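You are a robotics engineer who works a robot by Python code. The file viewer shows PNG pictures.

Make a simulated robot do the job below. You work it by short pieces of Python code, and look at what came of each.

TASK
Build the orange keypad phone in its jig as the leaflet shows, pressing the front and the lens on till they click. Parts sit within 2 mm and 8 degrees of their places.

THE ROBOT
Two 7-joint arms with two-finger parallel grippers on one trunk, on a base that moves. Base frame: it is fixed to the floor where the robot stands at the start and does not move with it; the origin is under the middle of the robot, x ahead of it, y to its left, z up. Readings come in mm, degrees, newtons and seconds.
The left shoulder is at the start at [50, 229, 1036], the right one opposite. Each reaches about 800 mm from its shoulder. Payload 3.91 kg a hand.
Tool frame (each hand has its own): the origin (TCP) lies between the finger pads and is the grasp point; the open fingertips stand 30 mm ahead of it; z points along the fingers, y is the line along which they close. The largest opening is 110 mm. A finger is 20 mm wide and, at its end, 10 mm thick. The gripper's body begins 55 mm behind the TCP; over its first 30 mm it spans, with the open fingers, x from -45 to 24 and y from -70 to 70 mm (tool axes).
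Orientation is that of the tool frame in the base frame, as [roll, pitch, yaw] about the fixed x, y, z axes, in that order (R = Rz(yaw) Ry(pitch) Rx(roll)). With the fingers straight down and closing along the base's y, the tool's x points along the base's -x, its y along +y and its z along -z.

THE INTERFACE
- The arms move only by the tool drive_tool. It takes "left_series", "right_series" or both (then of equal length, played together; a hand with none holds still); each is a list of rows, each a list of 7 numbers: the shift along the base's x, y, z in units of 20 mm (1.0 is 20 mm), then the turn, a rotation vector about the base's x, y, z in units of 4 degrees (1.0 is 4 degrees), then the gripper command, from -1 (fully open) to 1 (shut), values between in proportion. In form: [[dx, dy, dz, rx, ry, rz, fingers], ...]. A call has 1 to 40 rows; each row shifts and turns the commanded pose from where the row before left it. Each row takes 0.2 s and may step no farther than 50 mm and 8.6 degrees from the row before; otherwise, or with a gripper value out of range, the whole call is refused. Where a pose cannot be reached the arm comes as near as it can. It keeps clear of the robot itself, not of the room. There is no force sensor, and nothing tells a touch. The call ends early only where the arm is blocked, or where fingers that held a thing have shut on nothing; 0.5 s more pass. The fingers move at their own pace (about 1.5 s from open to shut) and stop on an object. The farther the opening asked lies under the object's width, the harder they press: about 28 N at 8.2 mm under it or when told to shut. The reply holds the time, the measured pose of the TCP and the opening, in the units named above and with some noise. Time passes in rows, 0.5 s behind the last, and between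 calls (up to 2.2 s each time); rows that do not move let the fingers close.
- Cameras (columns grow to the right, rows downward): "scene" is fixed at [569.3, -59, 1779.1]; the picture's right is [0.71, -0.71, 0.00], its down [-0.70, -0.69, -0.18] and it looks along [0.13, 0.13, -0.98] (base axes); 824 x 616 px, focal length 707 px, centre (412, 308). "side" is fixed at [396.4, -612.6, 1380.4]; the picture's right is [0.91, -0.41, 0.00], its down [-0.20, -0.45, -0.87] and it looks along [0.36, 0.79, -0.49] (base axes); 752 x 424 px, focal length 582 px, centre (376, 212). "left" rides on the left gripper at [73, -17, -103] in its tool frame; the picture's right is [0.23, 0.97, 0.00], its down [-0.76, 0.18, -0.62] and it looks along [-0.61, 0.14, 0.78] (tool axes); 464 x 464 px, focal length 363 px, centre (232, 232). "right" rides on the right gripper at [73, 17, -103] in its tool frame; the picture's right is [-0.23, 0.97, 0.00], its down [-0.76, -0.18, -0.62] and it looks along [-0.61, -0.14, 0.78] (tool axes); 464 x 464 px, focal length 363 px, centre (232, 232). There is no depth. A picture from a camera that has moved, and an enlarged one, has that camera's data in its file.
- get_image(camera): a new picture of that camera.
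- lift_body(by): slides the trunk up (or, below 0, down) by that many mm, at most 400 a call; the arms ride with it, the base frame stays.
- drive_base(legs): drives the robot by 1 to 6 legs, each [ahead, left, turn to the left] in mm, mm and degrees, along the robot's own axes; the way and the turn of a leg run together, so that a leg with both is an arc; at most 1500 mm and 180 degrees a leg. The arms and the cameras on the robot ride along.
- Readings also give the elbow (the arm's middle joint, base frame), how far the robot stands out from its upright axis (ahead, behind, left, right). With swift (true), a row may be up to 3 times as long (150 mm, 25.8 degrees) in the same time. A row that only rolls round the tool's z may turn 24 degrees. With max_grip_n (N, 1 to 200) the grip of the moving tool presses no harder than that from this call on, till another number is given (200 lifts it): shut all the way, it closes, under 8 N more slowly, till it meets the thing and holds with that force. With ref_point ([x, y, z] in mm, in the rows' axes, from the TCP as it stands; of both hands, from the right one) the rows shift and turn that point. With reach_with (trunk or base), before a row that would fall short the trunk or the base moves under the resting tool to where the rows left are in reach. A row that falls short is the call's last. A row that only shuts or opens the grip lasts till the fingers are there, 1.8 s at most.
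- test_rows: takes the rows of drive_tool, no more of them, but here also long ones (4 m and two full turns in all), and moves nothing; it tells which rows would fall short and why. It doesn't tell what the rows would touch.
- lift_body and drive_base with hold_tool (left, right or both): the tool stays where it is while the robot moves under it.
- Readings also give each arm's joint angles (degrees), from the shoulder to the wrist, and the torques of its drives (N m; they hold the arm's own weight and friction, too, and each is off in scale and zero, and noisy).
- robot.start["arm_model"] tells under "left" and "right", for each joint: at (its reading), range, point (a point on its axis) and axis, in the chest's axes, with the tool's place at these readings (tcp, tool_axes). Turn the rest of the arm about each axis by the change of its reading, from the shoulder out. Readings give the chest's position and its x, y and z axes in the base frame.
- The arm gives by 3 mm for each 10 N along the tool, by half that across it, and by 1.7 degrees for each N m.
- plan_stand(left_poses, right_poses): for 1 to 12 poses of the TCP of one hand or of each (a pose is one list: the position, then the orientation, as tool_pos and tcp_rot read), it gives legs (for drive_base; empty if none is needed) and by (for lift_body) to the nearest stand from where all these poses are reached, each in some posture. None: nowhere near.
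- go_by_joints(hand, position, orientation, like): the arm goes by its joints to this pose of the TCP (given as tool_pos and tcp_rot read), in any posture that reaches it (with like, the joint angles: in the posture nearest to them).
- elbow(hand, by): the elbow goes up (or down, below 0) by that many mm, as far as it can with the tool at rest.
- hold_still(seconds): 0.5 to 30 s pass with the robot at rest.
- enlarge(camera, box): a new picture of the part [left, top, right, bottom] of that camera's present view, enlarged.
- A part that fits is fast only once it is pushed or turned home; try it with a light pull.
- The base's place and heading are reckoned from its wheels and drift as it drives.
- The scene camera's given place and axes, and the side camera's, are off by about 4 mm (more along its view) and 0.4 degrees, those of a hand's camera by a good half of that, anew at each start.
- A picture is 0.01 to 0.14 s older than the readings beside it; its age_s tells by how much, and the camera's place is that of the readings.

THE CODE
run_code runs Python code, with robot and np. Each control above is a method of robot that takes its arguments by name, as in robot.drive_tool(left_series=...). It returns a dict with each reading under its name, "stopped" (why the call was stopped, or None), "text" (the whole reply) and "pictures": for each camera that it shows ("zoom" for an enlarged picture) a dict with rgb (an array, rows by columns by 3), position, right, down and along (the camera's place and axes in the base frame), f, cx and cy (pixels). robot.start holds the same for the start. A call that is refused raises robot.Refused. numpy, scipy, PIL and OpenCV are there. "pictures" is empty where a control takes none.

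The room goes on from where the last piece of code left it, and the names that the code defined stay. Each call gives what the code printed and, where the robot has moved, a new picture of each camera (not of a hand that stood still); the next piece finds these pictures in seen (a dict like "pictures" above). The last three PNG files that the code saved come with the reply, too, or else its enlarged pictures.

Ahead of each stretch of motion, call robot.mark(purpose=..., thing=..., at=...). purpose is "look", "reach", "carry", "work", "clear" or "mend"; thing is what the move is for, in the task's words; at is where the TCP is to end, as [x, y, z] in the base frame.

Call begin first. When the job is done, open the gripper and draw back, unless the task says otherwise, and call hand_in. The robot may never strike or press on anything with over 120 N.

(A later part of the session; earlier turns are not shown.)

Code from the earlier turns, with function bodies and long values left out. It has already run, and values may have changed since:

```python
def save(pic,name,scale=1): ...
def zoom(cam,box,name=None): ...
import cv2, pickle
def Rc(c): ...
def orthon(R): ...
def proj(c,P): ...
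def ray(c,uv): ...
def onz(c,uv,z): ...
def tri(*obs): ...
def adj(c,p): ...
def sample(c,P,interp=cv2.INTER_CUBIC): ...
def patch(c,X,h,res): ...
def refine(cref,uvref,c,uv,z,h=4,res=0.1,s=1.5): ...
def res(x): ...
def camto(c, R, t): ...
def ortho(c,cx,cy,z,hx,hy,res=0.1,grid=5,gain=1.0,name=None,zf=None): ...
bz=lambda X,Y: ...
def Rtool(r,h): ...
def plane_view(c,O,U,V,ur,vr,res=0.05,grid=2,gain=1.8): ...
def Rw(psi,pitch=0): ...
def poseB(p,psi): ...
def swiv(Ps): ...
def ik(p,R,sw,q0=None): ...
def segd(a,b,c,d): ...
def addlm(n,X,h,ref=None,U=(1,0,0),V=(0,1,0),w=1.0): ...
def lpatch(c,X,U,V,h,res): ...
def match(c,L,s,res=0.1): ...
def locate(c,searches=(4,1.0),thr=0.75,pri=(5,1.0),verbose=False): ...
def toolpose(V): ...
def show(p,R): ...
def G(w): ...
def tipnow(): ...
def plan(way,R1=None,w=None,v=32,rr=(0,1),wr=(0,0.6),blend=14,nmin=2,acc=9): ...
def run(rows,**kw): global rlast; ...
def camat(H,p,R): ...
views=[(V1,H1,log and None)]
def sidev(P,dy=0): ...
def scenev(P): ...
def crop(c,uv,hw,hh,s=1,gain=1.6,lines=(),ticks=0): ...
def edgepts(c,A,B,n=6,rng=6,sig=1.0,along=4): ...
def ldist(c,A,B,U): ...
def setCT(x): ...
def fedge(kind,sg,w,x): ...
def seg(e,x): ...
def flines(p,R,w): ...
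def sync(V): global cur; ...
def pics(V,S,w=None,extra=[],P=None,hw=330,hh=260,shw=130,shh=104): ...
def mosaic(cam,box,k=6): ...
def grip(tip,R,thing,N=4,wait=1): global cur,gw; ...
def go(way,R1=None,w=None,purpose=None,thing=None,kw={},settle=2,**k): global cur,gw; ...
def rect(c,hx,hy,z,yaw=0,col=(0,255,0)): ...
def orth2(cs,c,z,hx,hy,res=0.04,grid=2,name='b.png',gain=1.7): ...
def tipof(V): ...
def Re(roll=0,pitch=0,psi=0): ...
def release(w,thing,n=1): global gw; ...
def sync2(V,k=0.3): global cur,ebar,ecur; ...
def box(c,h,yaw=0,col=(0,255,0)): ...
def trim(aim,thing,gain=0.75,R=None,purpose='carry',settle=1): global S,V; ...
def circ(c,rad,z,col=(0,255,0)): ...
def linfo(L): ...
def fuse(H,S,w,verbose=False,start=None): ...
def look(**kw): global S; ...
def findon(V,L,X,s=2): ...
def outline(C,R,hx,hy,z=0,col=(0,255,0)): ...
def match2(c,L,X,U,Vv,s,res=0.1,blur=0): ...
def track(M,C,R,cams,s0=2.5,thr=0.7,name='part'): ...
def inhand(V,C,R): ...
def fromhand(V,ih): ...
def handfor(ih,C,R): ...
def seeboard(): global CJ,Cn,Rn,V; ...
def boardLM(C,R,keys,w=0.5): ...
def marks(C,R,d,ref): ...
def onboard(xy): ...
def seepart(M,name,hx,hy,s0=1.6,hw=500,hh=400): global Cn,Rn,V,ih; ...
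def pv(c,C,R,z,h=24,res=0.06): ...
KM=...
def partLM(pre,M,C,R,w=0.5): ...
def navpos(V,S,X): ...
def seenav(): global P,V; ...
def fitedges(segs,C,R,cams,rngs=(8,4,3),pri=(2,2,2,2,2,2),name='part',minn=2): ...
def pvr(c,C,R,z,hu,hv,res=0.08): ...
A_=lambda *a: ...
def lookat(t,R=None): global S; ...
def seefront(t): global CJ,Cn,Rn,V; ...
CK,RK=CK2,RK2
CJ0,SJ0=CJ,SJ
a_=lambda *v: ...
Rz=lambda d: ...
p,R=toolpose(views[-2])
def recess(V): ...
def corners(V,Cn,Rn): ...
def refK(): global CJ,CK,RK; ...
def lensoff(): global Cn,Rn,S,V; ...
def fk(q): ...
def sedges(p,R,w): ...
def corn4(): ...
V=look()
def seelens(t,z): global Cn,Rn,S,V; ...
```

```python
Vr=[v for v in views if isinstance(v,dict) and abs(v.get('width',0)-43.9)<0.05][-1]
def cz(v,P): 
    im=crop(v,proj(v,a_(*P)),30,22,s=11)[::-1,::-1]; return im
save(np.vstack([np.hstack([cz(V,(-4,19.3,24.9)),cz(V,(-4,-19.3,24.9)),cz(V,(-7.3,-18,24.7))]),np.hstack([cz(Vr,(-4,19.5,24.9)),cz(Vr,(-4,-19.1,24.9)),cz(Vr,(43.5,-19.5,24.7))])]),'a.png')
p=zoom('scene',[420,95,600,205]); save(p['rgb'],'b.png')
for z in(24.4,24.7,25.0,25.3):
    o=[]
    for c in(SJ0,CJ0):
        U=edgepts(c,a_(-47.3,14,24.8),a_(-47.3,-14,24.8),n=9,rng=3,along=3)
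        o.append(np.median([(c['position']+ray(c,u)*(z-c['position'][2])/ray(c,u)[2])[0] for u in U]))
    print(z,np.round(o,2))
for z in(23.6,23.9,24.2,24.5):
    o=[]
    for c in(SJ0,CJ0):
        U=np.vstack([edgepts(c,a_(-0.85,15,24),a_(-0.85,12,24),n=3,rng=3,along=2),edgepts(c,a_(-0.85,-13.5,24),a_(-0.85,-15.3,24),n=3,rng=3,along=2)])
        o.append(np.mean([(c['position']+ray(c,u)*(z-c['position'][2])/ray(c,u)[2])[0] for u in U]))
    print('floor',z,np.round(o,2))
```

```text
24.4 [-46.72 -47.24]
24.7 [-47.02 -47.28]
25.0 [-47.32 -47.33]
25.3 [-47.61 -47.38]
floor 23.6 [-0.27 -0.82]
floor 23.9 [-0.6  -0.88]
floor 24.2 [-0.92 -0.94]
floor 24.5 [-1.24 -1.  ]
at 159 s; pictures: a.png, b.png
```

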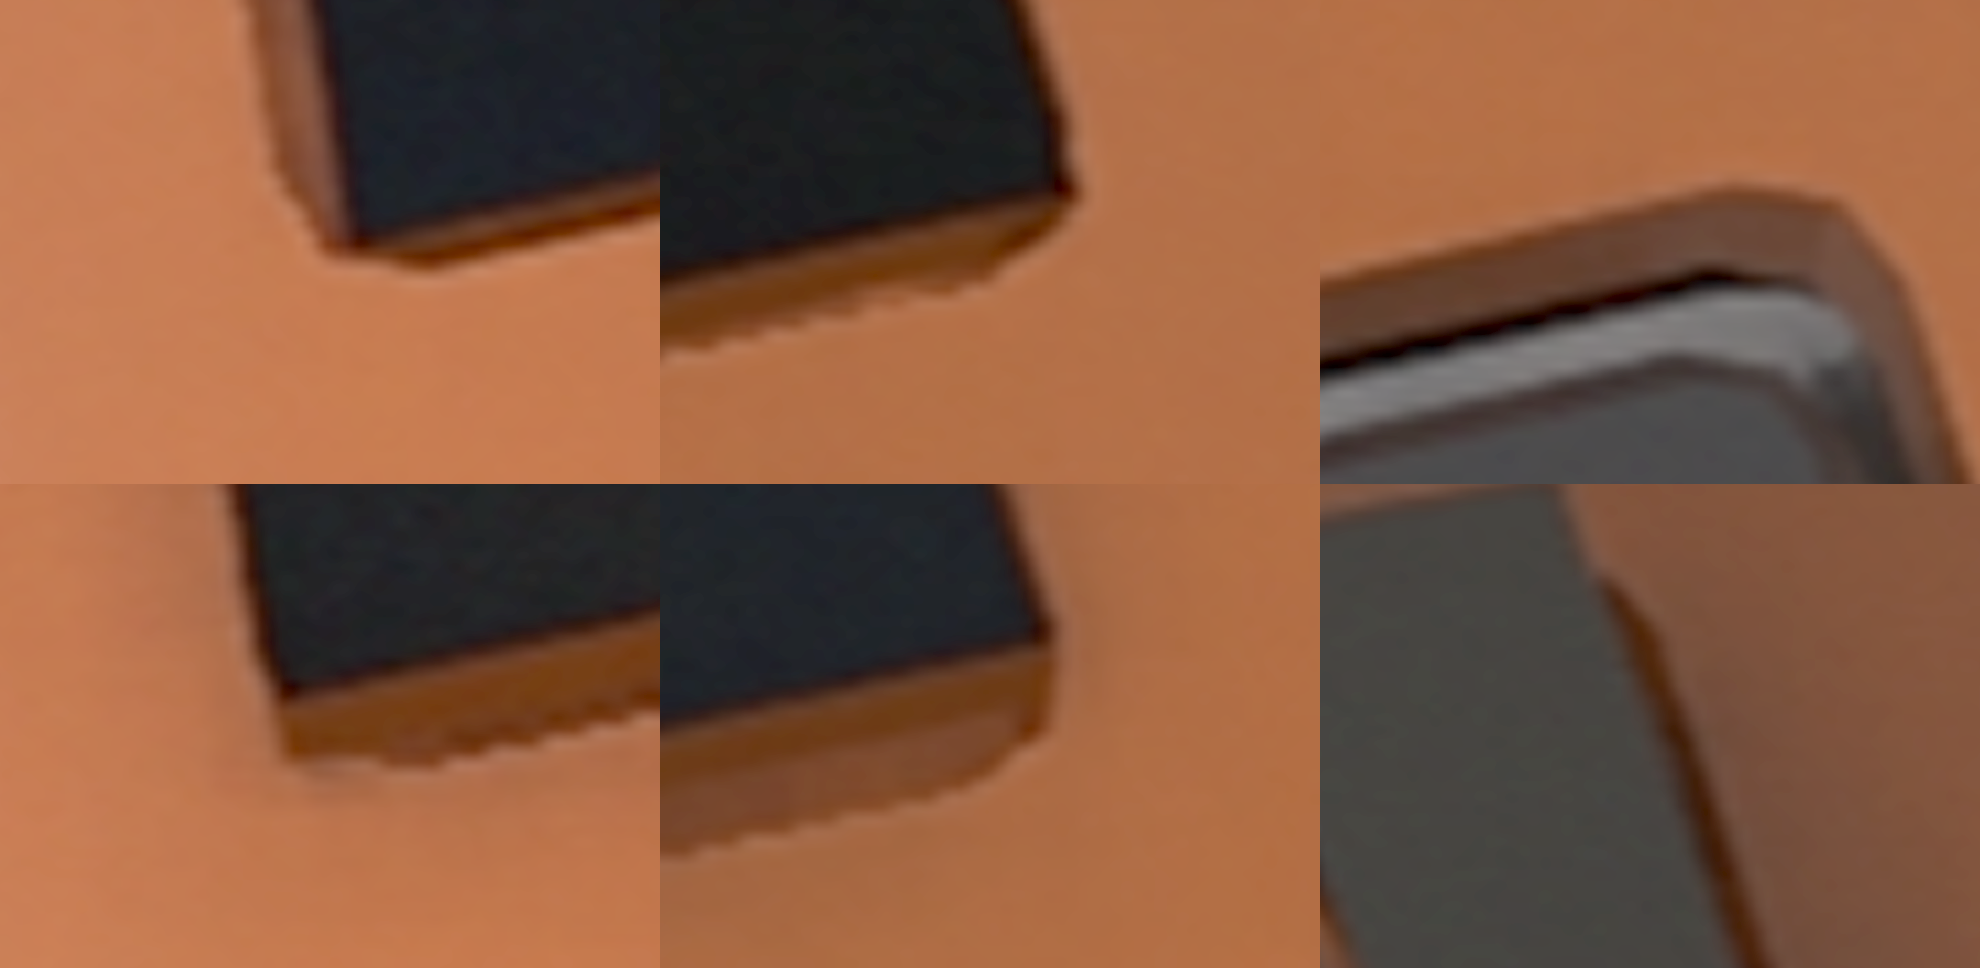

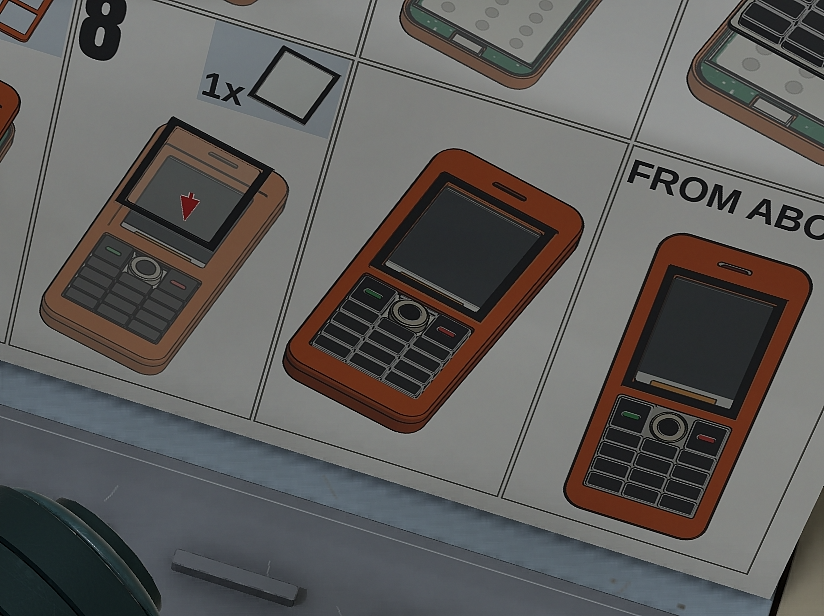

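```python
way=[tipnow()+[0,0,40],[0,-80,150]]
rows,_,_=plan(way,None,110,acc=7,wr=(0.1,0.8),blend=20)
print(robot.test_rows(right_series=rows)['text'][:300]); print(rows[-1][-1])
go(way,None,w=110,purpose='clear',thing='phone',acc=7,settle=1,wr=(0.1,0.8),blend=20)
CJ=scenev((0,0,20)); SJ=sidev((0,0,22))
track(KM,CK,RK,[SJ,CJ],name='keypad',s0=2)
LS6=[(a_(24.5,17,0),a_(24.5,-17,0),[0,1]),(a_(-21.5,14,0),a_(-21.5,-14,0),[0,1]),(a_(-22,19.5,0),a_(22,19.5,0),[0,1]),(a_(-22,-19.5,0),a_(22,-19.5,0),[1]),(a_(-24.5,17,0),a_(-24.5,-17,0),[1])]
fitedges(LS6,a_(20.4,-0.1,25.25),Rz(0.5),[SJ,CJ],rngs=(4,3),pri=(1,1,1,1,1,1),name='lens')
h=620
save(np.hstack([cv2.resize(c['rgb'],(int(c['rgb'].shape[1]*h/c['rgb'].shape[0]),h),interpolation=cv2.INTER_CUBIC) for c in(CJ,SJ)]),'a.png')
```

```text
every row is in reach
-1.0
t 162.1 rows 13 stopped None width 109.9 read tip [  0.6 -80.5 152.5] q [91.7, 58.8, -98.3, 113.4, -91.7, 83.3, -125.9] tau [11.82, -0.5, 6.01, 0.2, 0.11, 0.11, -0.05]
keypad at [-27.46  -0.28  25.26] rpy [0.05 0.07 0.3 ] n [8, 8] err 0.01 0.05
lens at [20.11  0.01 25.52] rpy [-0.54 -0.12 -0.02] [(0, -0.03), (1, 0.05), (0, -0.03), (1, -0.23), (0, 0.06), (1, -0.05), (1, 0.1)]
at 162 s; pictures: scene, right, side, a.png
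```

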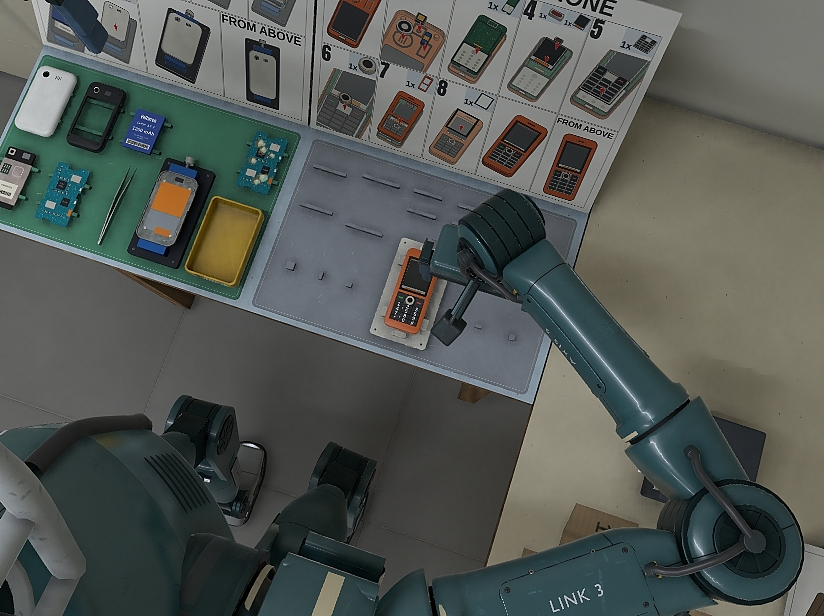

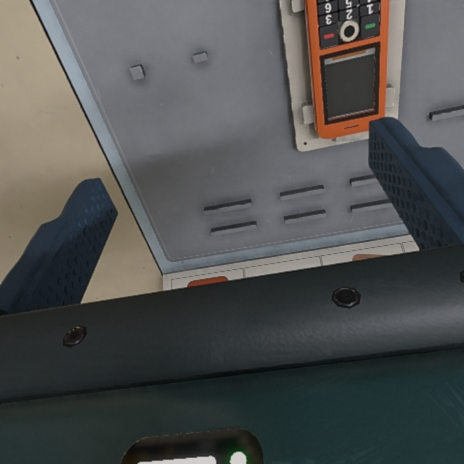

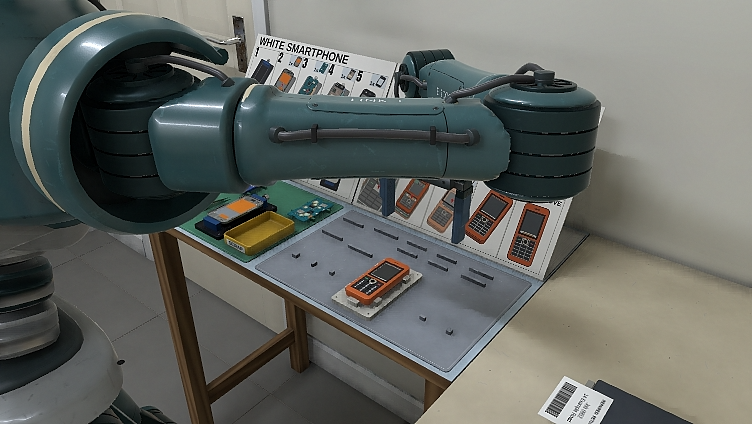

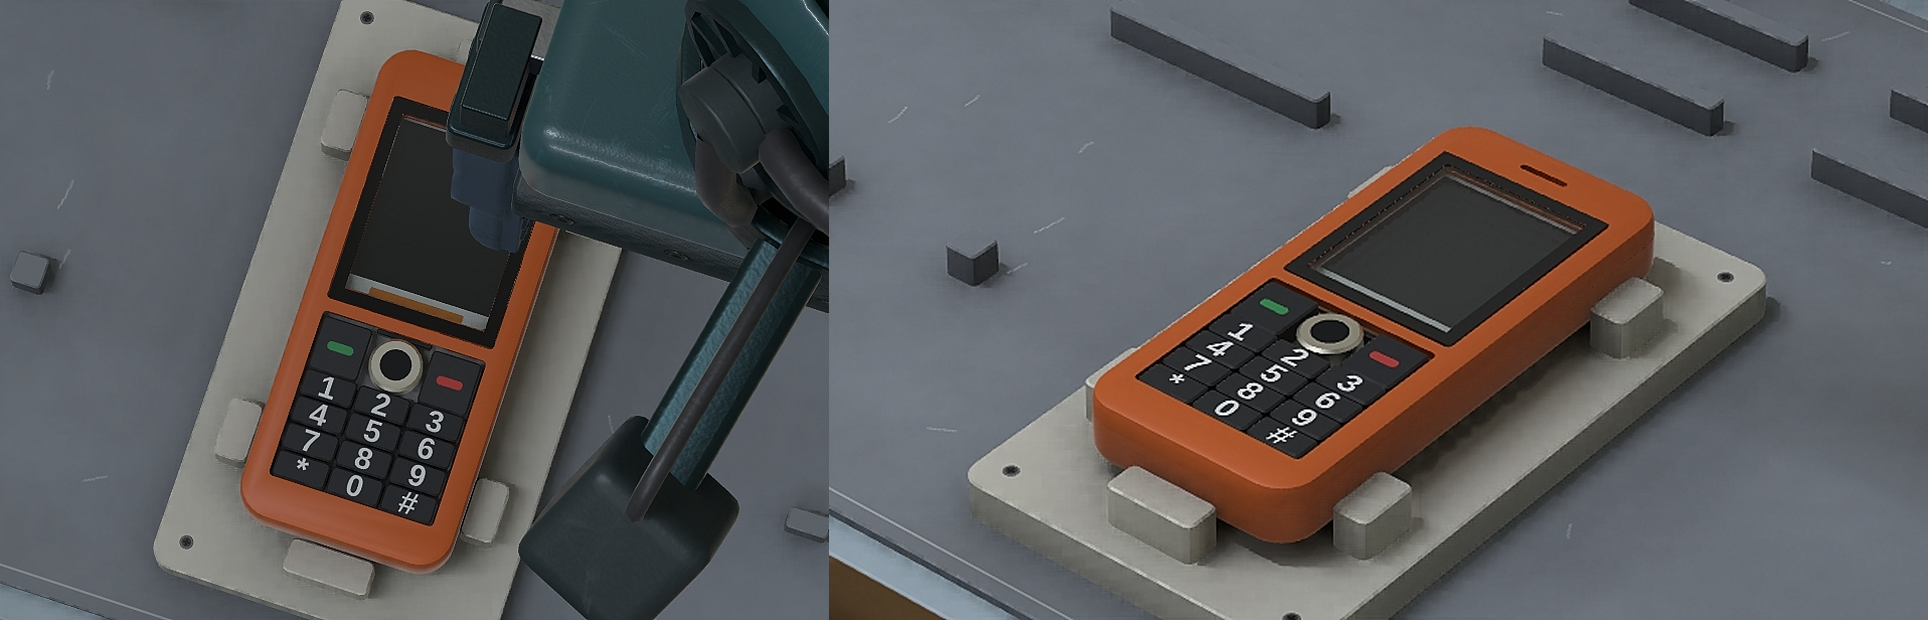

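```python
a=robot.start['pictures']['scene']['rgb']; b=robot.get_image(camera='scene')['pictures']['scene']['rgb']
save(np.hstack([a,b]),'a.png')
```

```text
at 162 s; pictures: a.png
```

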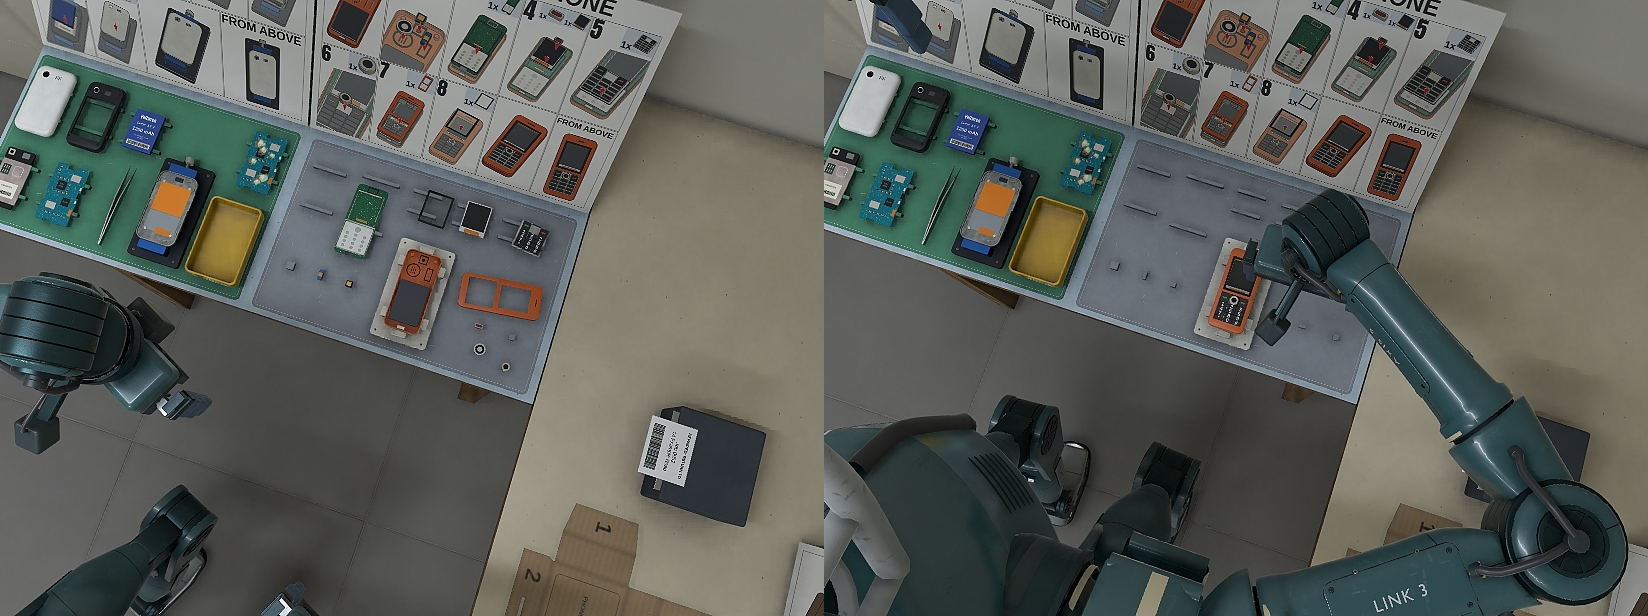

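Request:
hand_in()

```text
Handed in.
```

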